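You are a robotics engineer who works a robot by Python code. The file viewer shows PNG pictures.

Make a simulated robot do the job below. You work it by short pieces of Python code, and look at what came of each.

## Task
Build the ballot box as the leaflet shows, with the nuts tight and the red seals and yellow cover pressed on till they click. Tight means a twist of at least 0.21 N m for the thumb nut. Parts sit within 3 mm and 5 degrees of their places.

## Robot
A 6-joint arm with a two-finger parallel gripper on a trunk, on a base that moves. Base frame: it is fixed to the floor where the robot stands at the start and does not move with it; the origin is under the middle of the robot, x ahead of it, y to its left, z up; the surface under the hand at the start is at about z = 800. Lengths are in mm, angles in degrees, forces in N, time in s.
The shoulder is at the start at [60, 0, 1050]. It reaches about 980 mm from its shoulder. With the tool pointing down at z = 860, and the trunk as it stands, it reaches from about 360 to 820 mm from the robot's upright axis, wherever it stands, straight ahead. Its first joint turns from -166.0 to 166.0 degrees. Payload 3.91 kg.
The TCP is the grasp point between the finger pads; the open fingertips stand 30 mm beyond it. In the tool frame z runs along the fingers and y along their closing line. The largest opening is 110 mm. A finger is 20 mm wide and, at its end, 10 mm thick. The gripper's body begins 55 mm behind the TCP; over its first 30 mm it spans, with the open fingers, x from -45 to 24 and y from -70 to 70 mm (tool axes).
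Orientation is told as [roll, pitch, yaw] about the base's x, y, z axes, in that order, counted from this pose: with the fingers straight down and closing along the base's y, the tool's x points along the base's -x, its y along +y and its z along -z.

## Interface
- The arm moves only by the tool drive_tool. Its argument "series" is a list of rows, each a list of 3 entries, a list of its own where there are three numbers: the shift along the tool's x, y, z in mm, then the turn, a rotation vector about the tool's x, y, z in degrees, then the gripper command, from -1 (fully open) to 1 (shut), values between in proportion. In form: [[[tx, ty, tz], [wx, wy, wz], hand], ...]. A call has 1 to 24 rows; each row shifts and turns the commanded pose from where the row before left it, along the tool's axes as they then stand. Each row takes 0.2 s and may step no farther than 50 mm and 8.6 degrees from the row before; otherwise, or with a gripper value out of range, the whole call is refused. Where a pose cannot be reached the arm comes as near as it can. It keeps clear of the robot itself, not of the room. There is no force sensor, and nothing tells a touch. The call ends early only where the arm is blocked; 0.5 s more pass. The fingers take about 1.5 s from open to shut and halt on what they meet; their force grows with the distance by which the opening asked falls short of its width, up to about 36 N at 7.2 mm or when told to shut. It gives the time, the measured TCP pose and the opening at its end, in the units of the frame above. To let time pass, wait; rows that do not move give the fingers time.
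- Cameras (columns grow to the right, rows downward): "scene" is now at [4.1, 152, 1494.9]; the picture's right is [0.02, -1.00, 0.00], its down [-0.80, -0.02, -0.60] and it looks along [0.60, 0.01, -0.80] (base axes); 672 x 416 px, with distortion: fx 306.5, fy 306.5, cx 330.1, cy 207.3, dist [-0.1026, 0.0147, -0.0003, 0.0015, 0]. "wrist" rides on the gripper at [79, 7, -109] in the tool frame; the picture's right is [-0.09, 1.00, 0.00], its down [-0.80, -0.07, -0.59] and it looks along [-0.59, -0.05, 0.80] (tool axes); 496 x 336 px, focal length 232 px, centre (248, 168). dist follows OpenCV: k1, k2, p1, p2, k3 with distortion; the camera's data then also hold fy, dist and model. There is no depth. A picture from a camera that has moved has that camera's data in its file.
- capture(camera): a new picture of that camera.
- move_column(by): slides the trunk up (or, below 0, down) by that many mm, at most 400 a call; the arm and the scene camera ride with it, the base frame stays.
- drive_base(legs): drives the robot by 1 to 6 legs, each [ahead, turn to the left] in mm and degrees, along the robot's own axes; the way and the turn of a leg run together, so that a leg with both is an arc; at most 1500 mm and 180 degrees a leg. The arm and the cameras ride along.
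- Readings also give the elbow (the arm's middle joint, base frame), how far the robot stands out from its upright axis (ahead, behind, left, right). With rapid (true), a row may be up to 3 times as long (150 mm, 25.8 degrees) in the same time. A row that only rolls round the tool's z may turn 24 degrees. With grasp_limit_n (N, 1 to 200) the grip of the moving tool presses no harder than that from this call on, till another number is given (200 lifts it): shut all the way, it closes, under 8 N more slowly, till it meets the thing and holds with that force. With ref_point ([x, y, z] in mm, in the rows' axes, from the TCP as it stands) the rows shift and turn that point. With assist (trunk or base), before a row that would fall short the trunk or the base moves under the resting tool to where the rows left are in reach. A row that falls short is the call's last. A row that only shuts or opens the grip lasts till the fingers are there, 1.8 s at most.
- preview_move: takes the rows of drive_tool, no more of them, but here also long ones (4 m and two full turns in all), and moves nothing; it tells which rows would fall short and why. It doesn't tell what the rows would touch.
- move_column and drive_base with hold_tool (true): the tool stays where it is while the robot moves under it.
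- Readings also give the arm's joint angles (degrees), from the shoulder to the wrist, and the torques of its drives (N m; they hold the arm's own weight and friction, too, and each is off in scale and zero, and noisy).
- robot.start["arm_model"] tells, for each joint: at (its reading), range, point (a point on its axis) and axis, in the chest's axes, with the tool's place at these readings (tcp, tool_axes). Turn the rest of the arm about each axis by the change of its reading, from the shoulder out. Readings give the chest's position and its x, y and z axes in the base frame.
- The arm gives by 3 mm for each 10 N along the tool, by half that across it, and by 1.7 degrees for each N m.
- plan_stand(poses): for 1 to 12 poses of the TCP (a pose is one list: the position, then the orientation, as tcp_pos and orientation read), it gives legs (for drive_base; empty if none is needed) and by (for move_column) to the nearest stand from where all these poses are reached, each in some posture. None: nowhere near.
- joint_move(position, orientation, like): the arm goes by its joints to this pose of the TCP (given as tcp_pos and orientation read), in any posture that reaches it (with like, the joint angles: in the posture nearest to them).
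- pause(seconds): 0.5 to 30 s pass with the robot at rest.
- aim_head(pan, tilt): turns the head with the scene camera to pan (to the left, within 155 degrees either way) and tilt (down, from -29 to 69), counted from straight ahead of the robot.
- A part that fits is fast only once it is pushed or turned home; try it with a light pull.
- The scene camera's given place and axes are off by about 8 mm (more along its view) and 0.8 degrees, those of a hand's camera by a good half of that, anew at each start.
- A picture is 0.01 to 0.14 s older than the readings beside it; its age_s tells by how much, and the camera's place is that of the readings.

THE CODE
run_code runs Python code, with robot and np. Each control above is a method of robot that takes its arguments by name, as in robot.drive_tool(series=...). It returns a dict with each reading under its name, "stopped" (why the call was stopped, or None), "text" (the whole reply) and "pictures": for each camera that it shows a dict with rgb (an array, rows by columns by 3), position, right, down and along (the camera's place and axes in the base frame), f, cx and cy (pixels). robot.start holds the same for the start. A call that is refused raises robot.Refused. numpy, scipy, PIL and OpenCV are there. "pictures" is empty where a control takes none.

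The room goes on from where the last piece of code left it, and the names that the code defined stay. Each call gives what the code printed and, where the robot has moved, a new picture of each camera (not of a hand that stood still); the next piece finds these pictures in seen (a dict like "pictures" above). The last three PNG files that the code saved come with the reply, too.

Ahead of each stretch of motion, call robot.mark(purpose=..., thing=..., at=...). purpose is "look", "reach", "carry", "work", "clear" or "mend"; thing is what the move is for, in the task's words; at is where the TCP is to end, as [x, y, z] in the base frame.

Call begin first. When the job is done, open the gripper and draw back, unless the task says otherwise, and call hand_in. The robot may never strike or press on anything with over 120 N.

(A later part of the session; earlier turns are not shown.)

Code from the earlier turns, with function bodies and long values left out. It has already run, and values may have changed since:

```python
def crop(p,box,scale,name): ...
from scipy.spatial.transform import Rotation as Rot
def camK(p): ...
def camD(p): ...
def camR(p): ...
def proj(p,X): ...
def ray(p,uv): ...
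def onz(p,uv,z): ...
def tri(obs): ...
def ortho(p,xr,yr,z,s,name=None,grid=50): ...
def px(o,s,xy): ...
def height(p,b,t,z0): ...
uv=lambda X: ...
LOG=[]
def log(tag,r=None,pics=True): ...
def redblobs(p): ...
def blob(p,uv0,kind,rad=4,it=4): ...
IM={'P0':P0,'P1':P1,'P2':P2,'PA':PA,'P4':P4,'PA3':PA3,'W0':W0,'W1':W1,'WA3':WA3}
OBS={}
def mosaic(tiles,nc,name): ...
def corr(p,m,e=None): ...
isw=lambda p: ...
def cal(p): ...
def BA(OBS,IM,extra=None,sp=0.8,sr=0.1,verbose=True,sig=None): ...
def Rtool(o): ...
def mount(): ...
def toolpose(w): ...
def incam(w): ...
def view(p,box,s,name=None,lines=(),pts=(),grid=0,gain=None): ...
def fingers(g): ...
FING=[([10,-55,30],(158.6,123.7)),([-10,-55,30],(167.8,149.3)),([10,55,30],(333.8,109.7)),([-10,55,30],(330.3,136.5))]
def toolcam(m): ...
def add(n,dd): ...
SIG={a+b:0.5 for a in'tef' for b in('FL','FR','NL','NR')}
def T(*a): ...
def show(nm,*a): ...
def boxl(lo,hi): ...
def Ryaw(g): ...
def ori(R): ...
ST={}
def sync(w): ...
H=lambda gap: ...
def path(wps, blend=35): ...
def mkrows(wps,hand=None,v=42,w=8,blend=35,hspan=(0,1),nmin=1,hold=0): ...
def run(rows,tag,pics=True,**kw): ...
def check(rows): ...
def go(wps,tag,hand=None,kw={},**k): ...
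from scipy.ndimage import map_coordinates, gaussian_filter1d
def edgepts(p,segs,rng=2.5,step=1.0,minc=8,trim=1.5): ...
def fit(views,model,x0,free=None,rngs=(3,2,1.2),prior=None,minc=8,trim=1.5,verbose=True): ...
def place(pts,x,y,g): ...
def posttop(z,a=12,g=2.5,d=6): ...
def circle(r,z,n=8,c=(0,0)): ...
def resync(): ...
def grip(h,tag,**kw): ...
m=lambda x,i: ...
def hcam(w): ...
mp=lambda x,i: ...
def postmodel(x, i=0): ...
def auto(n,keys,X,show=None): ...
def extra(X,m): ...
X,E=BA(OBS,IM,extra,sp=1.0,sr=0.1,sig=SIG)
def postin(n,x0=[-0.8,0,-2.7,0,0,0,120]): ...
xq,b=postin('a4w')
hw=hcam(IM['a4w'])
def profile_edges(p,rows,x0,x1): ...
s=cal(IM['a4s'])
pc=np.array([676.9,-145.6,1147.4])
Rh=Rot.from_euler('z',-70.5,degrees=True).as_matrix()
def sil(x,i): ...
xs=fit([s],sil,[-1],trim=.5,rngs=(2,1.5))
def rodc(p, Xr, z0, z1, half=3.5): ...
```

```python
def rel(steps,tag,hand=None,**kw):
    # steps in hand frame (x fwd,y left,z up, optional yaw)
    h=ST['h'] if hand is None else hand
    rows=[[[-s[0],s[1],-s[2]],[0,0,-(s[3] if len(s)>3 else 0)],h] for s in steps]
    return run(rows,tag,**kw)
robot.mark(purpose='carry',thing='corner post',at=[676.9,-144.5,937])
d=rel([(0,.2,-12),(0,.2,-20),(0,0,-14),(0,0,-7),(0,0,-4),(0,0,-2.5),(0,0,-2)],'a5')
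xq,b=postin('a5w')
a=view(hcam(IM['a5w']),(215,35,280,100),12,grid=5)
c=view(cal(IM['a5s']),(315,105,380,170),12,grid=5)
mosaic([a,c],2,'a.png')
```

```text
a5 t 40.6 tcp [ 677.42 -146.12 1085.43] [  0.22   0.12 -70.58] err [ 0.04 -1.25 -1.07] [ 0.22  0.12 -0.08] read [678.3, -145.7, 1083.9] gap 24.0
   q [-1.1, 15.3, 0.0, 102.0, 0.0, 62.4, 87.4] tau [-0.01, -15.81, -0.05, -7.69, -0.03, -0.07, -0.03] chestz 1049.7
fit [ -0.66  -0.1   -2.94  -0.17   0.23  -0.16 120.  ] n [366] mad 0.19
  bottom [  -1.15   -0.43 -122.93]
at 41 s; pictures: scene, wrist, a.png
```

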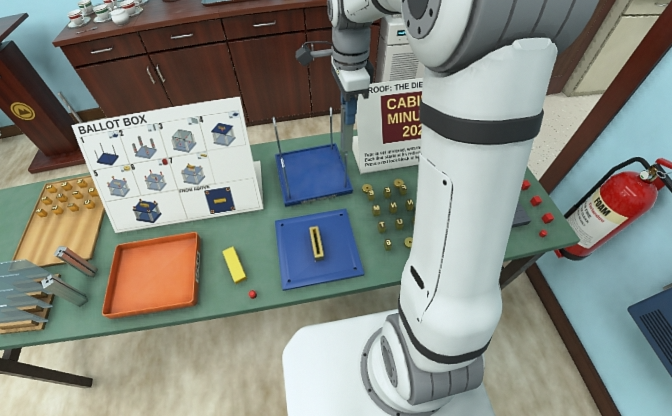

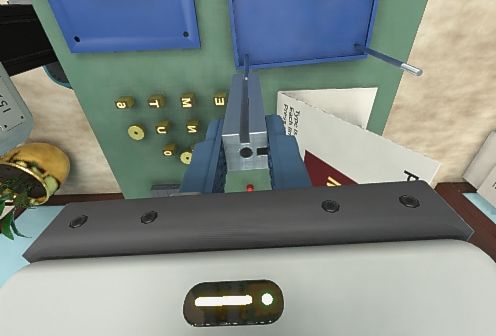

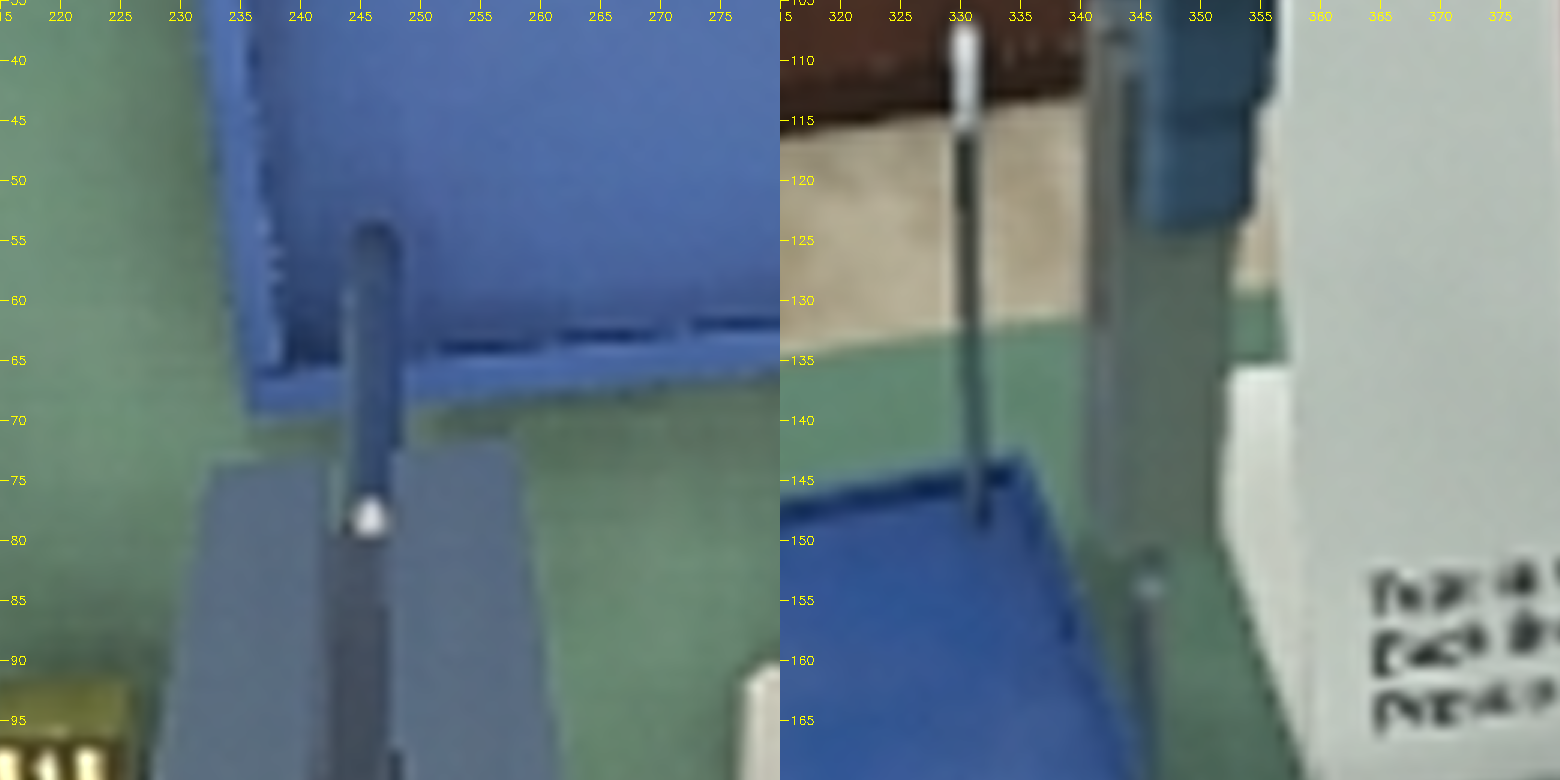

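```python
hw=hcam(IM['a5w'])
f=onz(hw,(246.4,55.5),814.2-1085.5)[0]; print(f, onz(hw,(245.9,79.2),940.1-1085.5))
e=np.clip((f-b)[:2],-.6,.6)*0.6; print(e)
zs=np.array([8,20,28,28,26,16,8.]); 
d=rel([(e[0]*z/zs.sum(),e[1]*z/zs.sum(),-z) for z in zs],'a6')
xq,b=postin('a6w')
a=view(hcam(IM['a6w']),(190,45,310,185),7,grid=10)
c=view(cal(IM['a6s']),(300,110,380+0,110+140*80/120),10.5,grid=5)
mosaic([a,c[:a.shape[0],:a.shape[1]]] if c.shape[0]>=a.shape[0] else [a],2,'a.png')
```

```text
[  -0.70798829   -0.7196364  -271.3       ] [[  -0.98810446   -0.74887647 -145.4       ]]
[ 0.26639486 -0.17324582]
STOPPED stopped in row 4: the arm was blocked; the commanded pose is now the measured one
a6 t 41.7 tcp [ 677.25 -145.47 1057.54] [  0.22  -0.03 -70.55] err [ -0.05  -0.3  105.04] [ 0.22 -0.03 -0.05] read [676.7, -147.0, 1057.5] gap 24.0
   q [-1.1, 16.9, 0.0, 104.4, -0.1, 58.3, 87.4] tau [0.14, -16.19, 0.03, -8.55, -0.02, -0.83, 0.04] chestz 1049.8
fit [ -2.87  -0.22  -0.46  -0.87  -1.49   0.04 120.  ] n [269] mad 0.17
  bottom [   0.26   -0.17 -120.41]
at 42 s; pictures: scene, wrist, a.png
```

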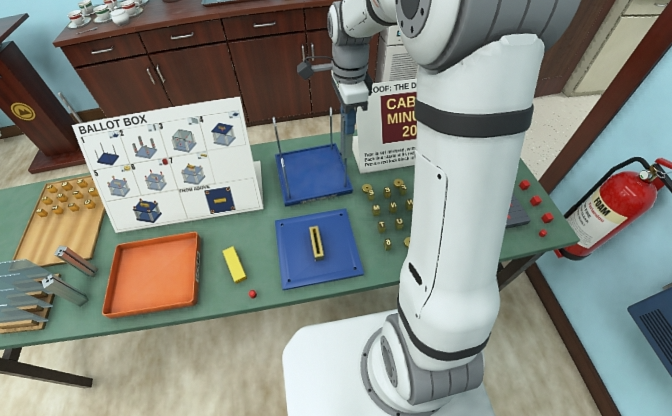

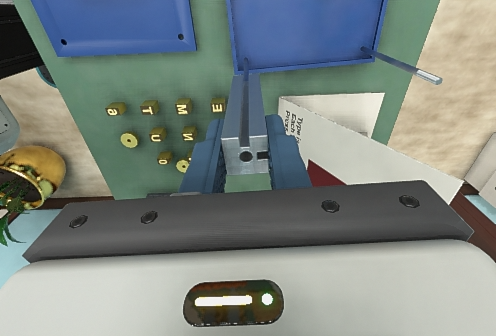

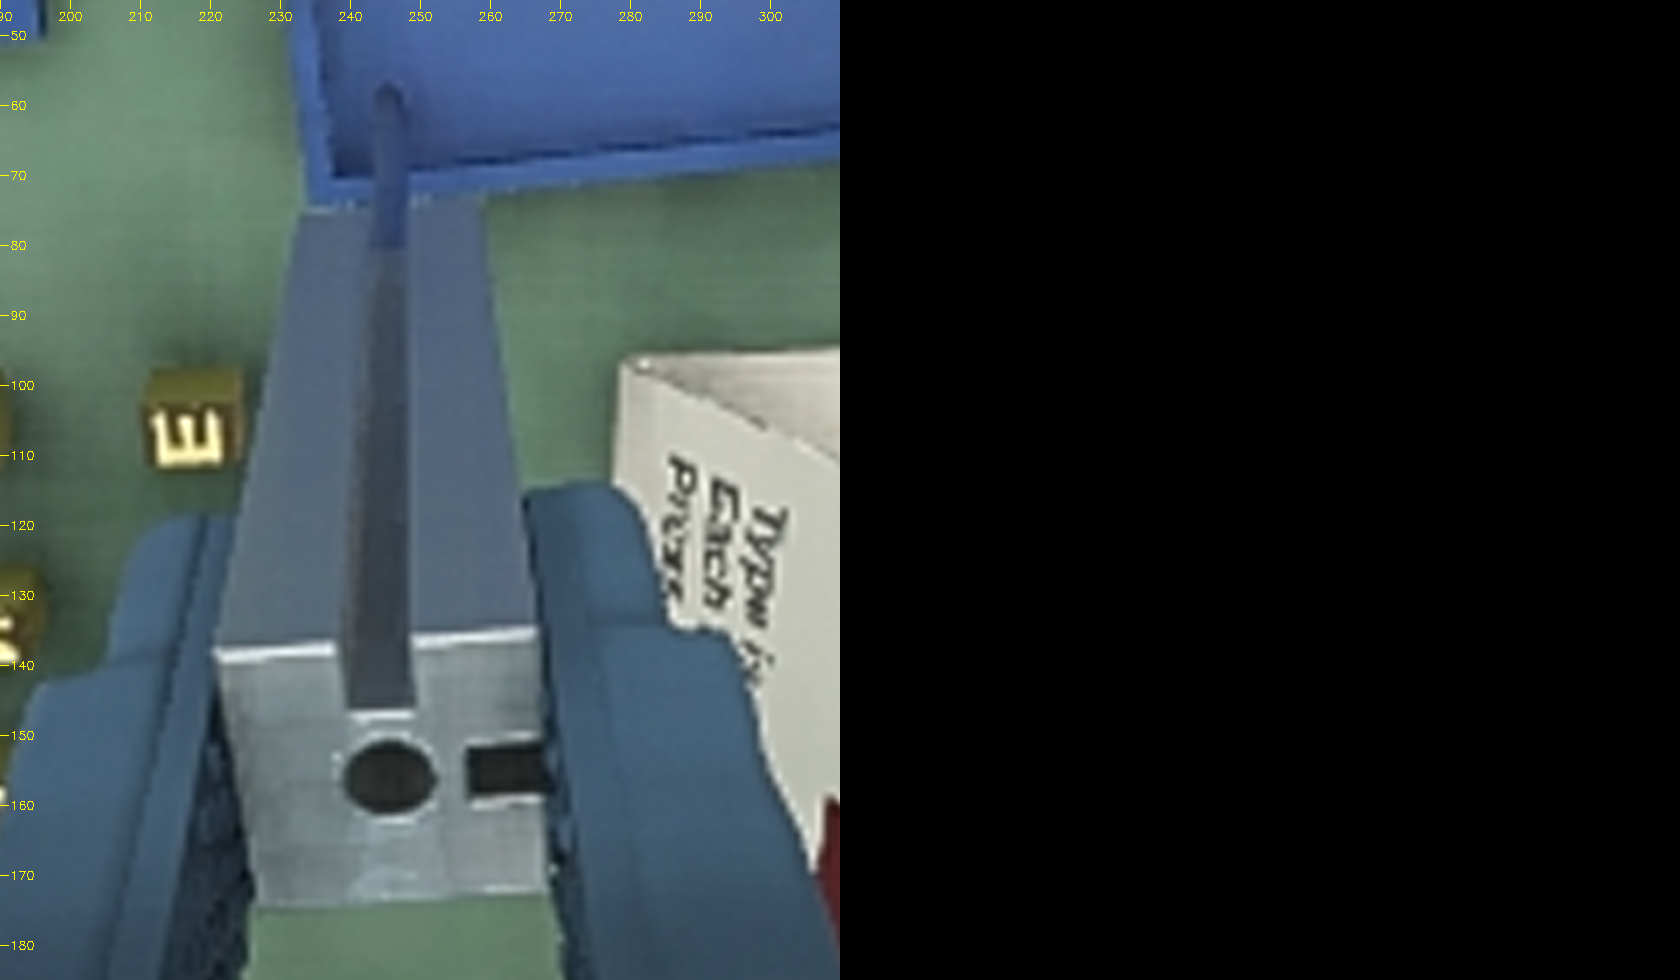

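```python
print(LOG[-1]['r'])
xq,b=postin('a6w',[-0.7,0,1.2,0,0,0,120])
hw=hcam(IM['a6w'])
print('foot',onz(hw,(245.6,59.3),814.2-1057.5))
print('FR tip',onz(hw,(439.3,80.3),967.9-1057.5))
a=view(hw,(215,45,280,100),14,grid=5,lines=postmodel(xq))
c=view(cal(IM['a6s']),(315,115,380,170),14,grid=5)
mosaic([a,c],2,'a.png')
view(hw,(355,35,455,95),14,'b.png',grid=5)
t=[view(cal(IM[n]),(270,135,360,210),8) for n in('a4s','a6s')]
t.append(np.clip(128+3*(t[1].astype(int)-t[0]),0,255).astype(np.uint8)); mosaic(t,3,'c.png')
```

```text
{'stopped': 'stopped in row 4: the arm was blocked; the commanded pose is now the measured one', 't': 41.7, 'tcp_pos': [676.7, -147.0, 1057.5], 'orientation': [0.3, -0.1, -70.5], 'finger_gap': 24.0, 'joint angles': [-1.1, 16.9, 0.0, 104.4, -0.1, 58.3, 87.4], 'joint torques': [0.14, -16.19, 0.03, -8.55, -0.02, -0.83, 0.04], 'elbow': [355.4, -245.6, 1420.9], "joints allow a turn about the tool's z of": [80.0, -260.0], 'trunk travel left (down, up)': [-476.0, 134.0], 'robot x, y, heading': [154.6, -305.3, 15.7], 'stands out': [607.0, 260.0, 263.0, 263.0], 'chest position': [152.3, -303.8, 1049.8], 'chest axes': [[0.9621, 0.2727, 0.0], [-0.2727, 0.9621, 0.0], [0.0, 0.0, 1.0]], 'head pan, tilt': [-9.9, 55.1], 'stopped in row 4': 'the arm was blocked; the commanded pose is now the measured one'}
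fit [ -0.76  -0.16   1.18  -0.07   0.33   0.12 120.  ] n [370] mad 0.18
  bottom [  -1.46    0.09 -118.81]
foot [[  -1.08555118   -1.6977223  -243.3       ]]
FR tip [[ -1.89473099 159.15489169 -89.6       ]]
at 42 s; pictures: a.png, b.png
```

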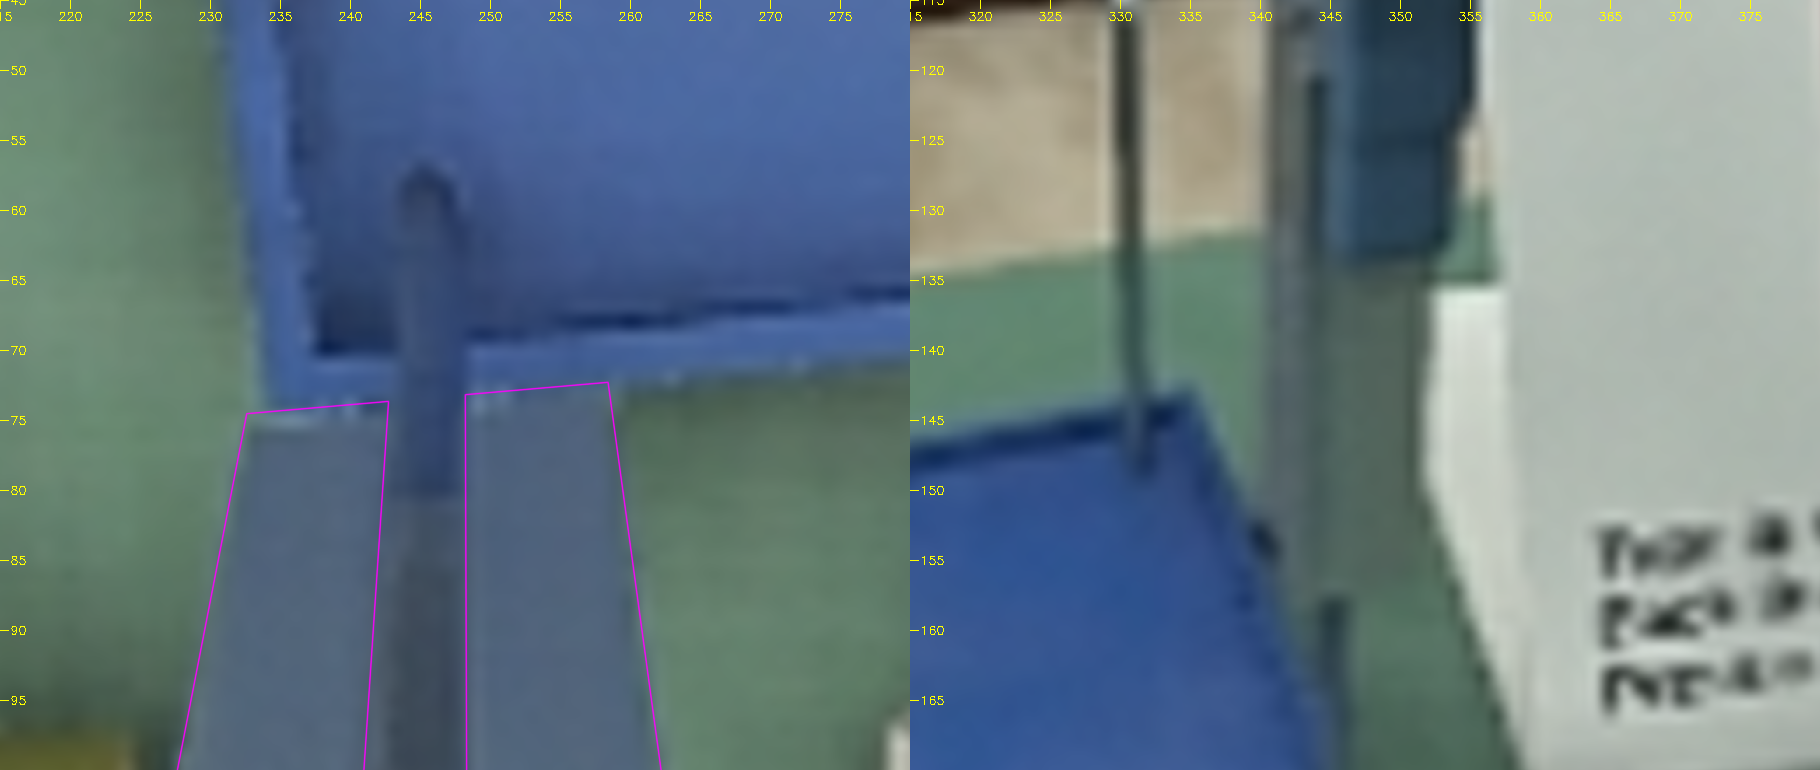

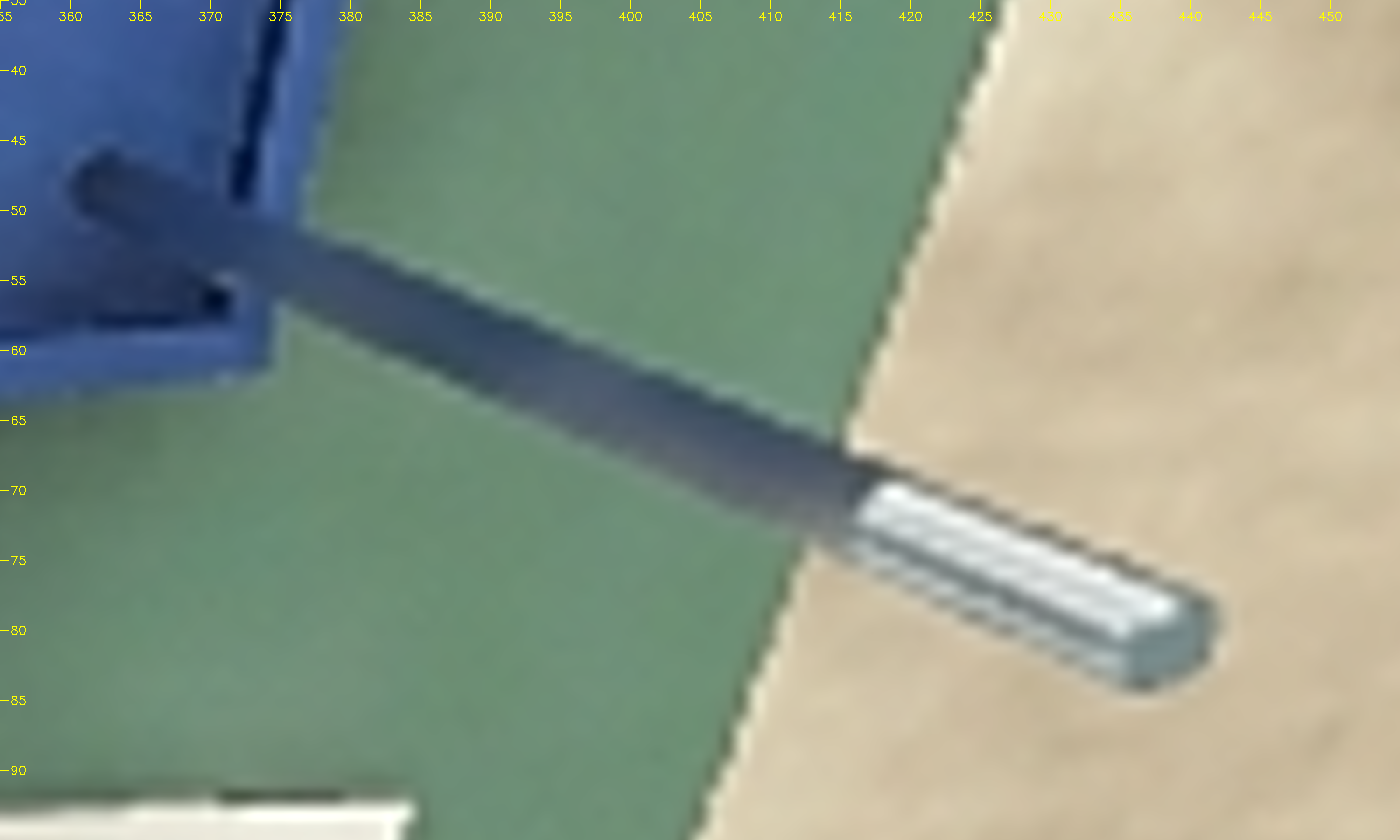

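```python
def ony(p,uv_,y):
    d_=ray(p,uv_)[0]; return p['position']+d_*(y-p['position'][1])/d_[1]
print(ony(hw,(417.8,71.7),159.2),ony(hw,(438.6,80.8),159.2),ony(hw,(362,48.3),158.6))
resync(); ST['R']=Ryaw(-70.5)
robot.mark(purpose='mend',thing='corner post',at=[676.9,-144.5,933])
d=rel([(0.2,-.8,.5),(0,0,-1.5),(0,0,-2),(0,0,-2)],'a7')
xq,b=postin('a7w',xq)
hw=hcam(IM['a7w'])
a=view(hw,(215,45,280,100),14,grid=5,lines=postmodel(xq))
c=view(hw,(390,45,455,100),14,grid=5)
mosaic([a,c],2,'a.png')
```

```text
[  -1.37861226  159.2        -119.24663471] [ -1.32332523 159.2        -90.19345388] [  -0.73415081  158.6        -247.2993051 ]
a7 t 42.8 tcp [ 677.32 -145.4  1052.47] [  0.22  -0.06 -70.51] err [ 0.76  0.53 -0.07] [ 0.22 -0.06 -0.01] read [678.4, -147.2, 1053.6] gap 24.0
   q [-1.1, 17.2, 0.0, 104.8, -0.2, 57.7, 87.6] tau [-0.31, -16.26, 0.0, -8.99, 0.03, -0.81, 0.02] chestz 1049.9
fit [ -0.77  -0.12   1.18  -0.26  -0.    -0.07 120.  ] n [365] mad 0.18
  bottom [  -0.76   -0.28 -118.82]
at 43 s; pictures: scene, wrist, a.png
```

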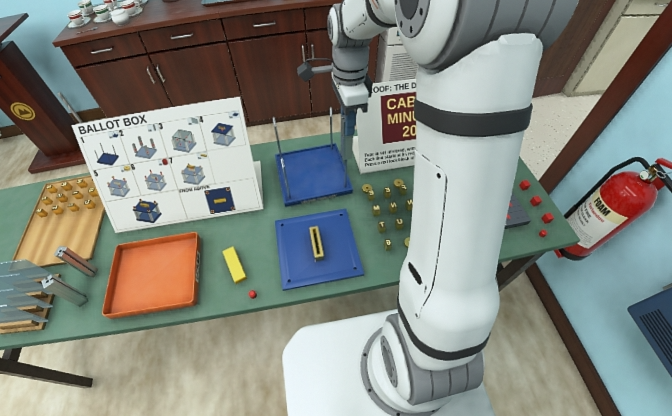

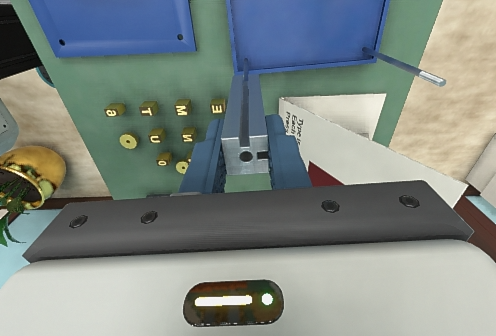

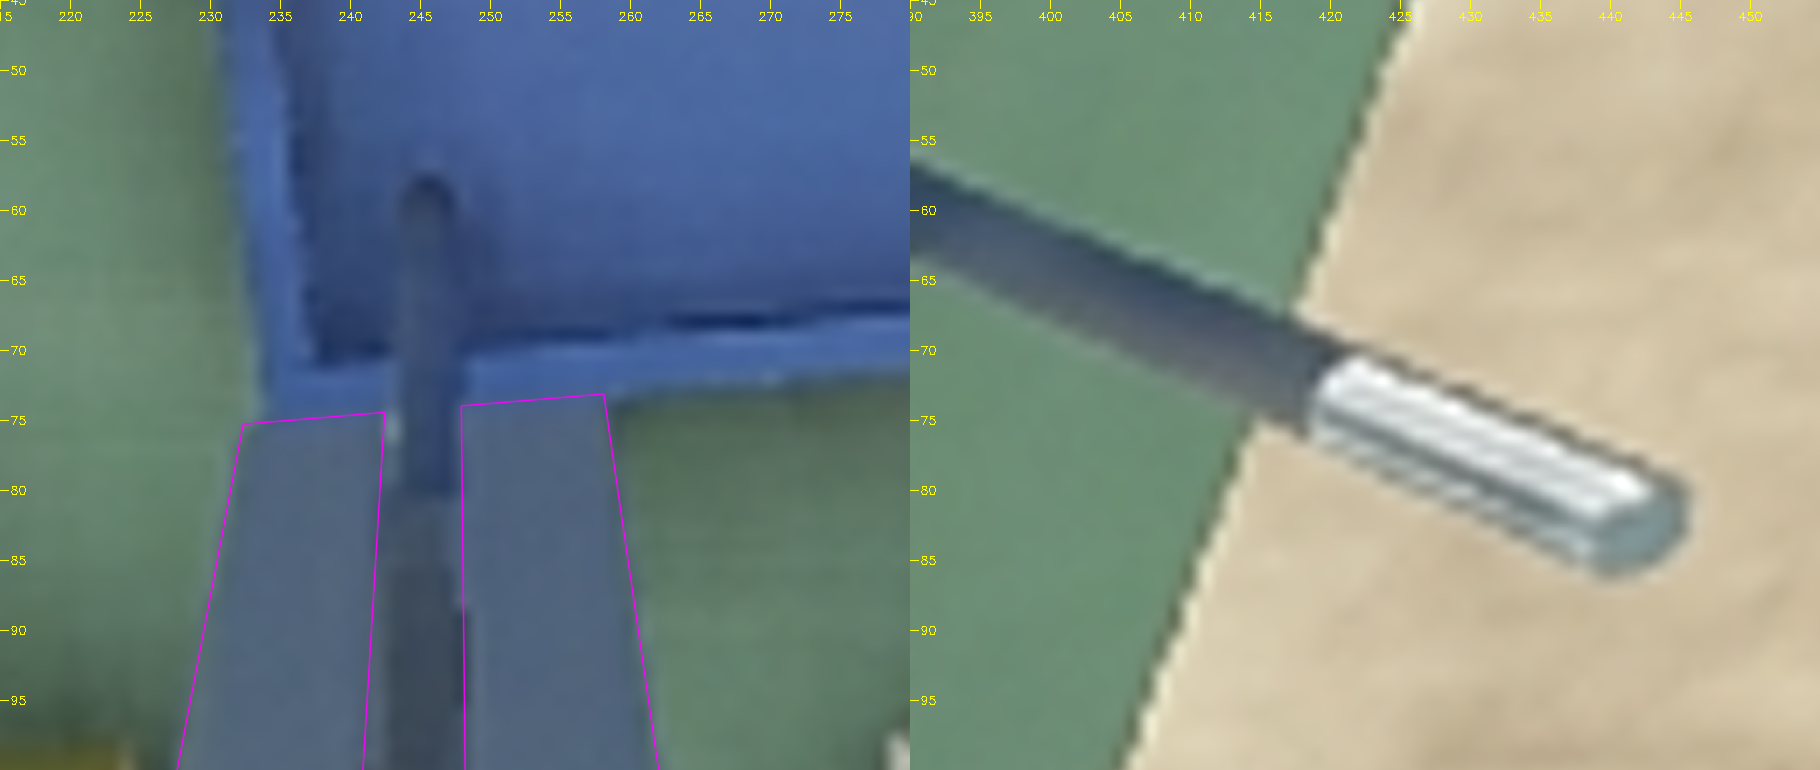

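```python
print(ony(hw,(421,73.3),159.2),ony(hw,(442,82.6),159.2))
robot.mark(purpose='carry',thing='corner post',at=[676.9,-144.5,933])
d=rel([(0,-.2,-3),(0,-.2,-4),(0,0,-4),(0,0,-3)],'a8')
xq,b=postin('a8w',xq)
hw=hcam(IM['a8w'])
a=view(hw,(215,45,280,100),14,grid=5,lines=postmodel(xq))
c=view(hw,(405,50,470,105),14,grid=5)
mosaic([a,c],2,'a.png')
```

```text
[  -1.21754176  159.2        -114.23441932] [ -1.10394766 159.2        -85.90740729]
a8 t 44.1 tcp [ 677.4  -145.71 1038.38] [  0.31   0.08 -70.51] err [ 1.21  0.35 -0.16] [ 0.31  0.08 -0.01] read [677.8, -144.7, 1038.5] gap 24.0
   q [-1.1, 18.1, 0.0, 105.9, -0.1, 55.6, 87.4] tau [-0.29, -16.87, 0.0, -7.87, -0.15, -0.28, 0.03] chestz 1049.9
fit [ -0.81  -0.1    1.26  -0.09   0.26  -0.05 120.  ] n [361] mad 0.2
  bottom [  -1.35   -0.2  -118.74]
at 44 s; pictures: scene, wrist, a.png
```

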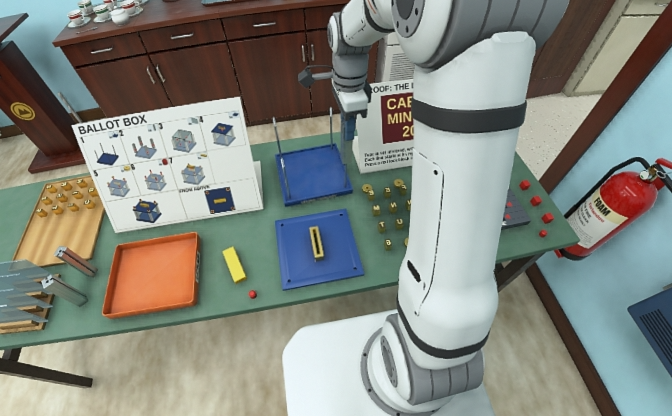

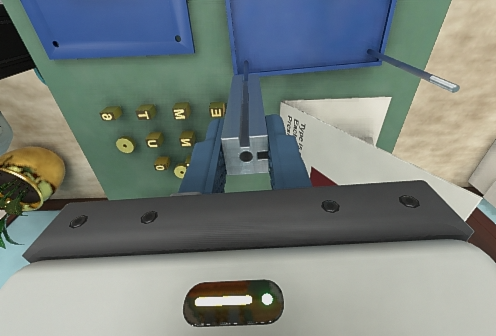

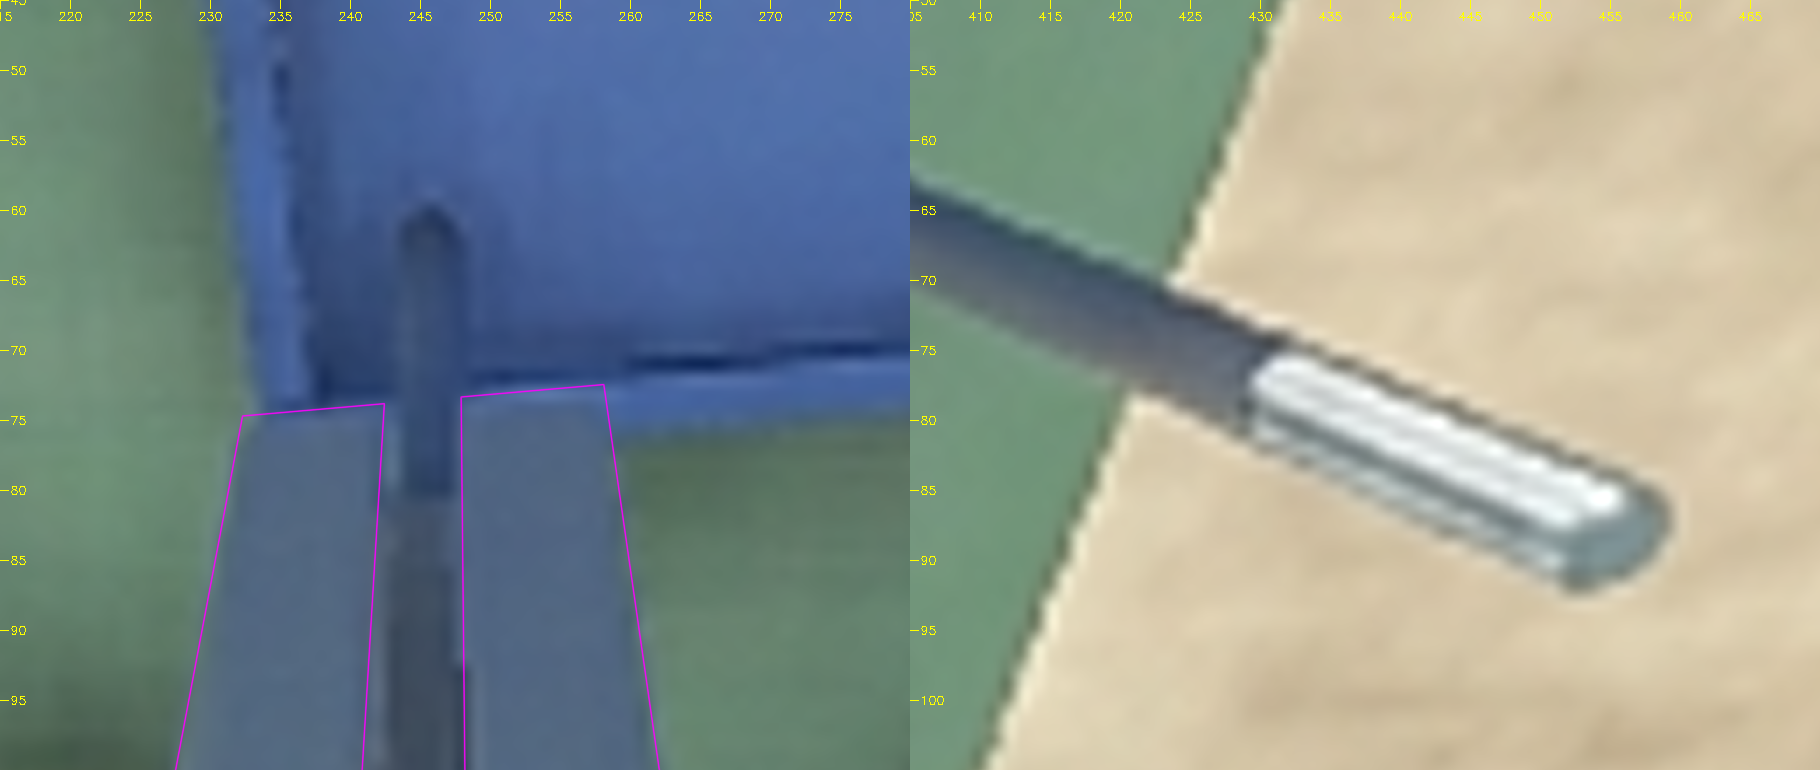

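```python
d=rel([(0,-.2,-4),(0,-.2,-6),(0,0,-7),(0,0,-7),(0,0,-7),(0,0,-5)],'a9')
t=d['r']['joint torques']
if not d['r']['stopped'] and t[1]<-16:
    d=rel([(0,0,-4),(0,0,-7),(0,0,-8),(0,0,-8),(0,0,-8),(0,0,-8),(0,0,-7),(0,0,-4)],'a10')
xq,b=postin(d['tag']+'w',xq)
hw=hcam(d['wrist'])
a=view(hw,(200,50,300,120),12,'a.png',grid=5,lines=postmodel(xq))
```

```text
a9 t 45.6 tcp [ 678.24 -146.25 1002.73] [  0.42  -0.04 -70.53] err [ 2.43 -0.06  0.19] [ 0.42 -0.04 -0.03] read [677.6, -146.3, 1002.6] gap 24.0
   q [-1.1, 20.7, 0.0, 108.4, -0.1, 50.5, 87.5] tau [-0.13, -17.01, 0.22, -7.47, -0.01, -0.17, -0.08] chestz 1049.9
a10 t 47.7 tcp [ 678.32 -144.76  948.72] [  0.06   0.07 -70.46] err [2.51 1.44 0.18] [0.06 0.07 0.04] read [679.6, -145.6, 950.0] gap 24.0
   q [-1.1, 25.4, 0.0, 110.7, -0.1, 43.7, 87.5] tau [0.15, -18.94, 0.06, -7.02, -0.03, -0.55, 0.02] chestz 1049.9
fit [ -0.44  -0.18   0.53  -0.46   0.1   -0.11 120.  ] n [369] mad 0.21
  bottom [  -0.66   -0.42 -119.47]
at 48 s; pictures: scene, wrist, a.png
```

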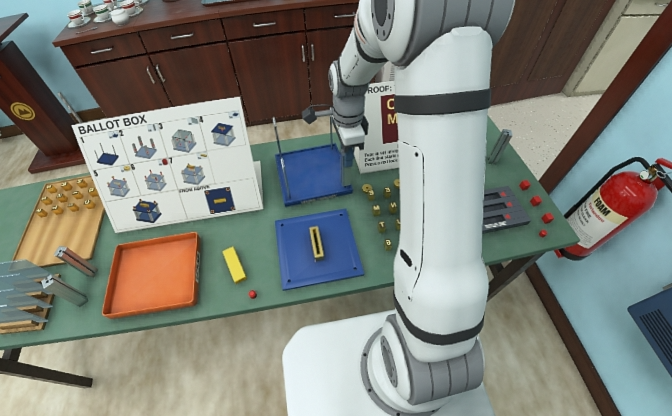

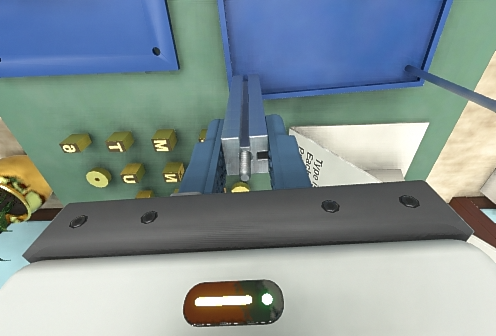

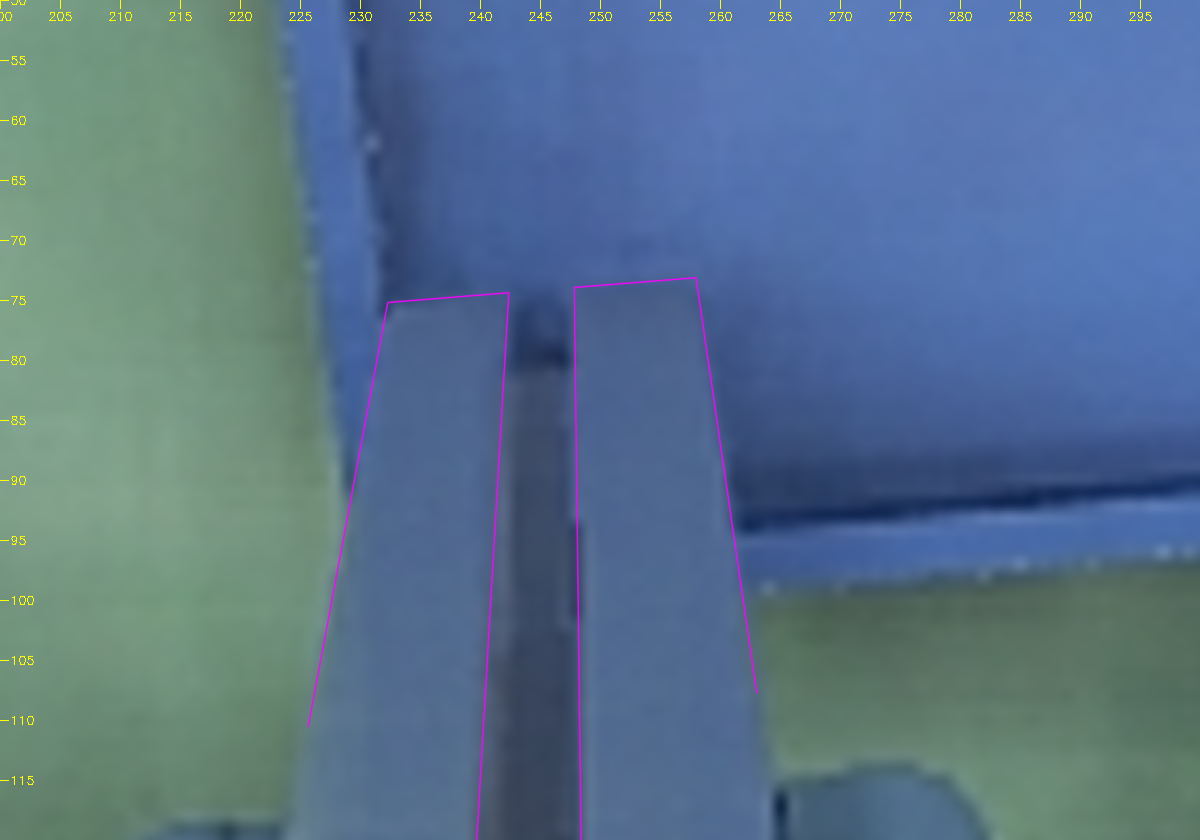

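```python
d=rel([(0,-.3,-4),(0,-.2,-5),(0,0,-4),(0,0,-2.5),(0,0,-1.5)],'a11')
hw=hcam(d['wrist'])
view(hw,(200,55,310,200),7,'a.png',grid=5)
```

```text
a11 t 49.0 tcp [ 677.47 -146.25  933.16] [  0.45   0.   -70.53] err [2.14 0.11 1.62] [ 0.45  0.   -0.03] read [678.2, -146.1, 931.6] gap 24.0
   q [-1.1, 26.9, 0.0, 111.7, -0.1, 40.9, 87.5] tau [-0.01, -18.31, 0.11, -6.92, -0.08, -0.16, -0.03] chestz 1049.9
at 49 s; pictures: scene, wrist, a.png
```

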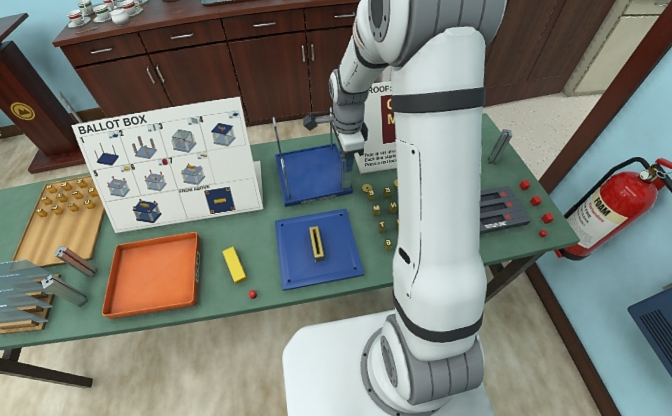

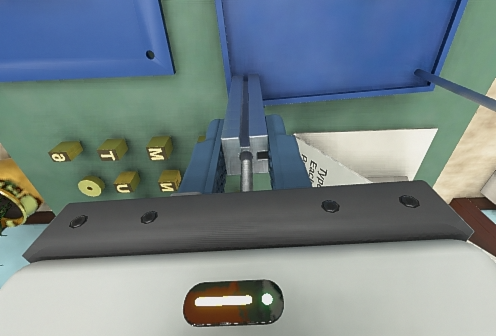

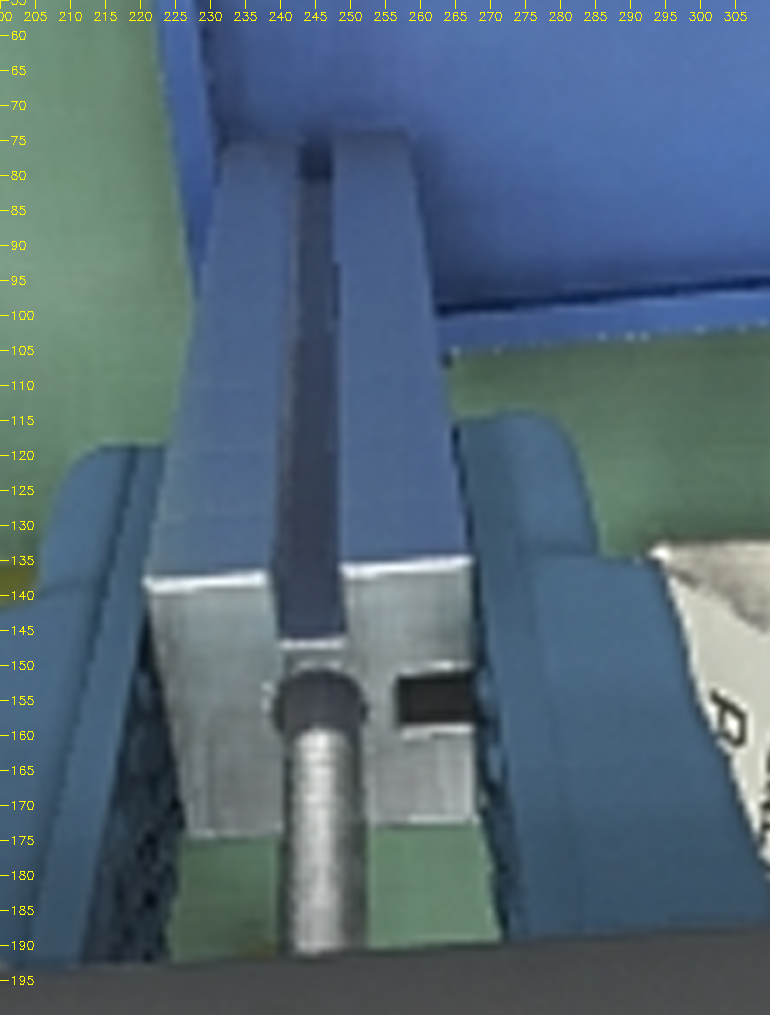

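```python
d=rel([(0,0,-1.5),(0,0,-1.5)],'a12')
hw=hcam(d['wrist'])
t=[view(hcam(IM[n]),(215,125,275,185),12,grid=5) for n in('a11w','a12w')]; mosaic(t,2,'a.png')
```

```text
a12 t 49.5 tcp [ 677.43 -146.27  932.72] [  0.49   0.03 -70.52] err [2.09 0.09 4.18] [ 0.49  0.03 -0.02] read [678.2, -146.2, 931.2] gap 24.0
   q [-1.1, 27.0, 0.0, 111.7, -0.1, 40.8, 87.4] tau [0.54, -14.84, -0.04, -5.19, 0.06, -0.25, -0.04] chestz 1050.0
at 50 s; pictures: scene, wrist, a.png
```

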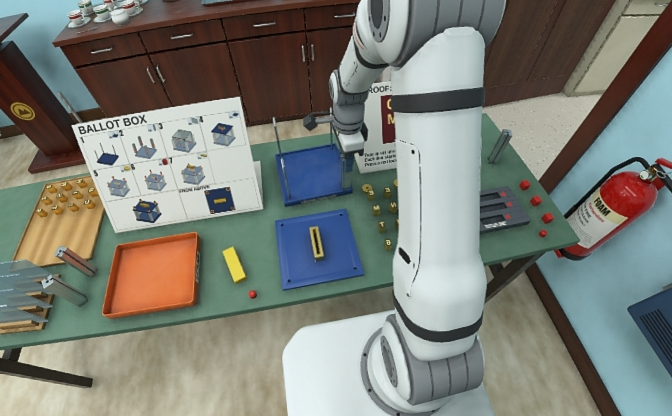

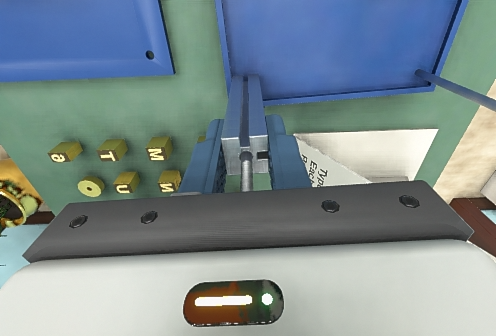

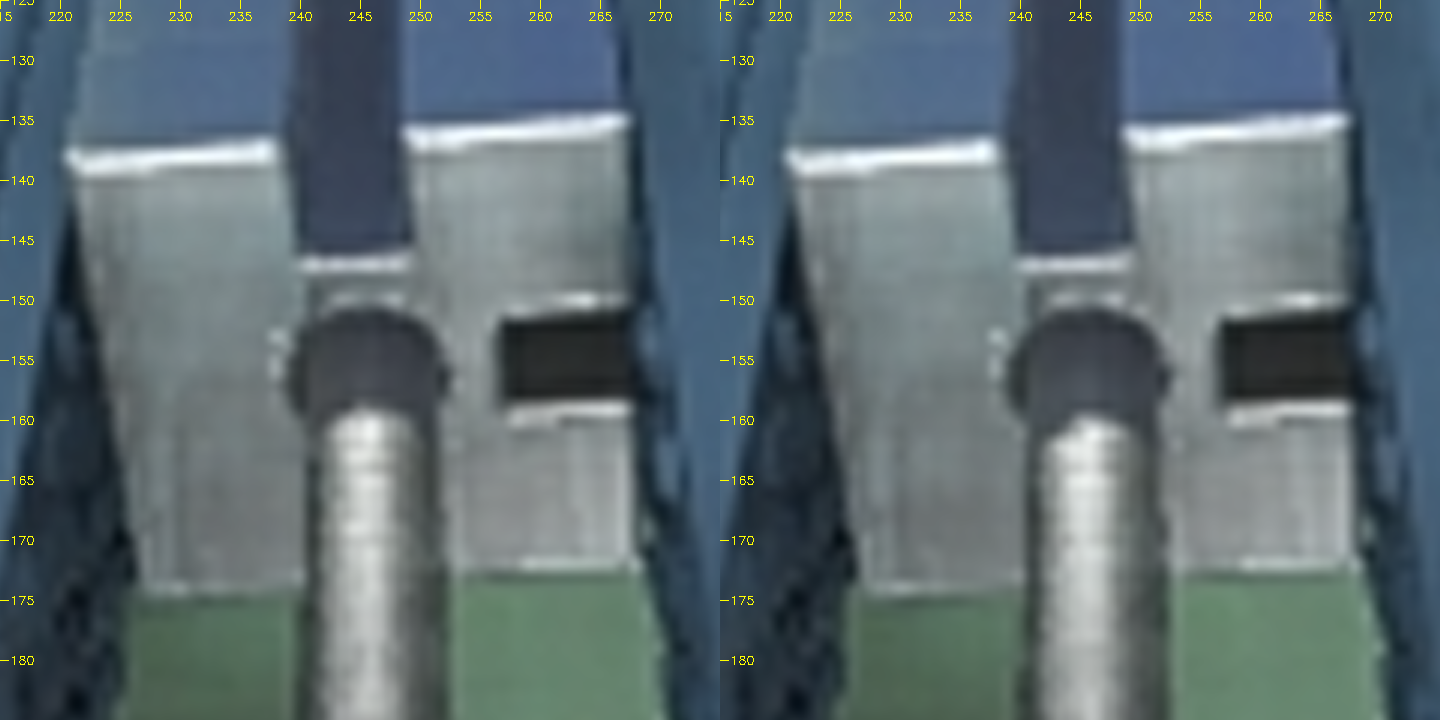

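```python
robot.mark(purpose='clear',thing='corner post',at=[677.5,-145.5,1020])
d=grip(H(44),'b0',)
ST['p']=np.array([677.6,-145.6,928.6]); ST['R']=Rtool([0.25,0.03,-70.5])
robot.mark(purpose='reach',thing='corner post',at=[838,-599,919])
d=go([([677.6,-145.6,1035],-70.5),([790,-520,1035],-92),([838,-599,990],-96)],'b1',hand=H(52),blend=30)
view(cal(d['wrist']),(170,40,330,200),6,'a.png',grid=10)
```

```text
b0 t 50.3 tcp [ 677.28 -145.59  928.03] [  0.33   0.04 -70.57] err [ 1.94  0.78 -0.51] [ 0.33  0.04 -0.07] read [677.7, -146.3, 928.7] gap 44.0
   q [-1.0, 27.3, 0.0, 111.8, -0.1, 40.5, 87.4] tau [0.01, -18.22, 0.14, -5.55, -0.07, -0.07, 0.01] chestz 1049.8
b1 t 54.1 tcp [ 836.1  -599.85  990.17] [  0.45   0.22 -96.25] err [-1.9  -0.85  0.17] [ 0.45  0.22 -0.25] read [837.5, -600.0, 990.6] gap 51.7
   q [42.3, 51.2, 0.0, 56.5, 0.4, 71.9, 69.6] tau [0.04, -26.88, -0.12, -7.54, 0.05, -0.08, -0.05] chestz 1049.9
at 54 s; pictures: scene, wrist, a.png
```

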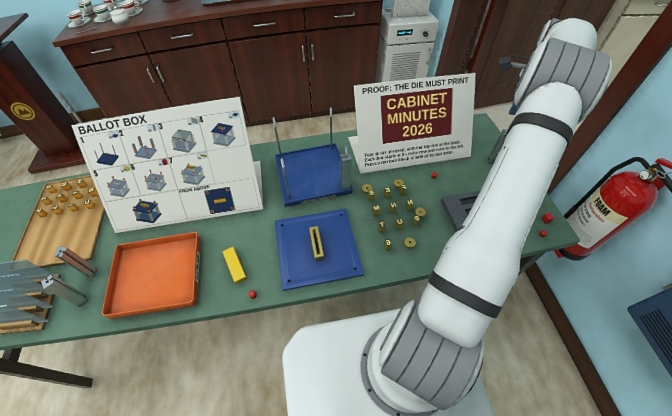

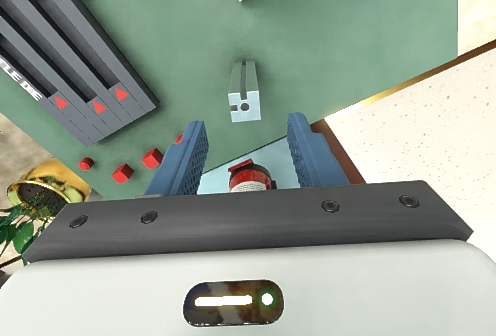

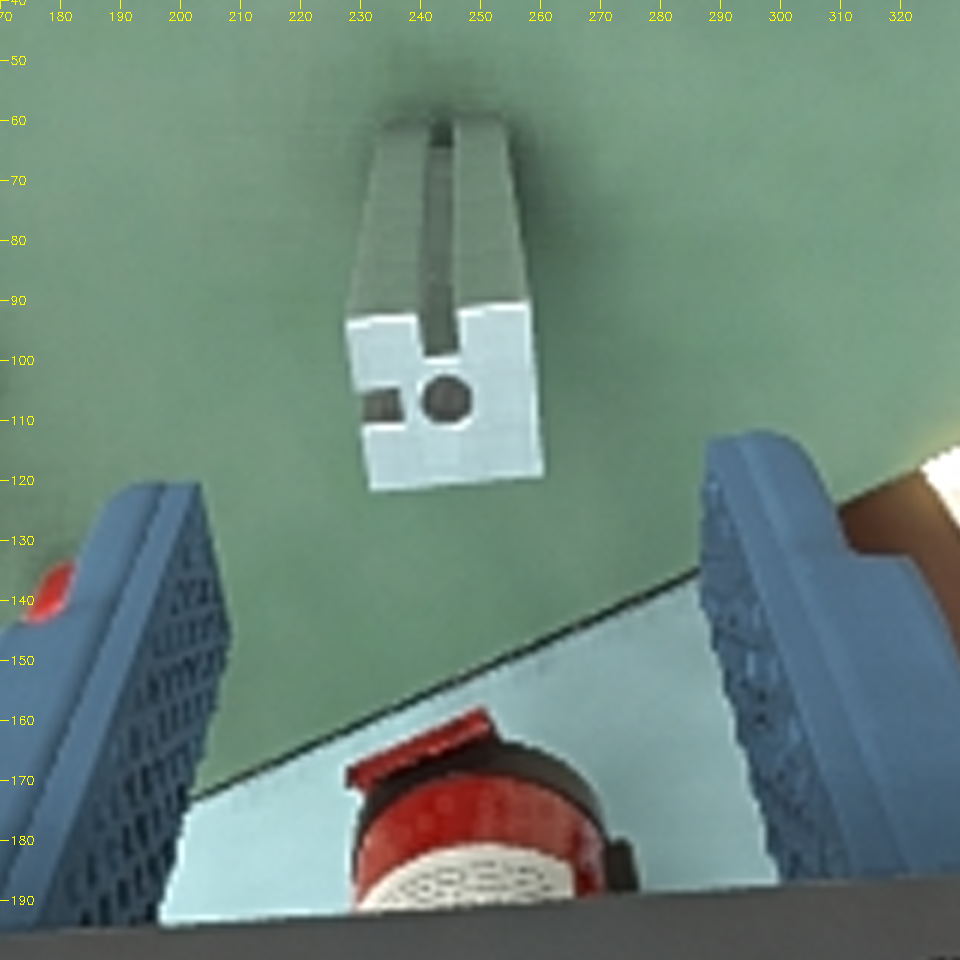

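```python
def Rh_of(R): return R@np.diag([-1.,1,-1])
def lvl(w):
    # wrist camera in a level frame with origin at TCP and x along the hand's forward direction
    p,R=toolpose(w); o=ori(R); Rt=Rot.from_euler('xyz',[o[0],o[1],0],degrees=True).as_matrix()
    q=hcam(w)
    for k in('position','right','down','along'): q[k]=Rt@q[k]
    return q
def Rz(g): return Rot.from_euler('z',g,degrees=True).as_matrix()
def aim(off,dyaw=0,tilt=(0,0),gain=1.0):
    # commanded pose for a displacement 'off' in the level hand frame; tool levelled by measured error
    om=ori(ST['mR']); oc=ori(ST['R'])
    p=ST['p']+Rz(om[2])@np.array(off,float)
    return p,Rtool([oc[0]+gain*(tilt[0]-om[0]),oc[1]+gain*(tilt[1]-om[1]),oc[2]+dyaw])
def topfit(n,x0,side=1,zfix=None,cam=lvl):
    m=lambda x,i:place(np.array(posttop(x[2],12,2.55,5.85))*[1,side,1],x[0],x[1],x[3])
    x=fit([cam(IM[n])],m,x0,trim=1,free=None if zfix is None else[0,1,3]); return x,m
c=onz(lvl(IM['b1w']),(244.4,106.4),-74)[0]; print(c)
x,m=topfit('b1w',[*c,0],-1)
x,m=topfit('b1w',[*c,0],-1,zfix=True)
view(lvl(IM['b1w']),(215,80,275,130),12,'a.png',lines=m(x,0))
```

```text
[  0.38280245  -1.14018388 -74.        ]
fit [ -0.1   -1.06 -72.2    0.91] n [130] mad 0.12
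fit [  0.58  -1.13 -74.     0.84] n [129] mad 0.14
at 54 s; pictures: a.png
```

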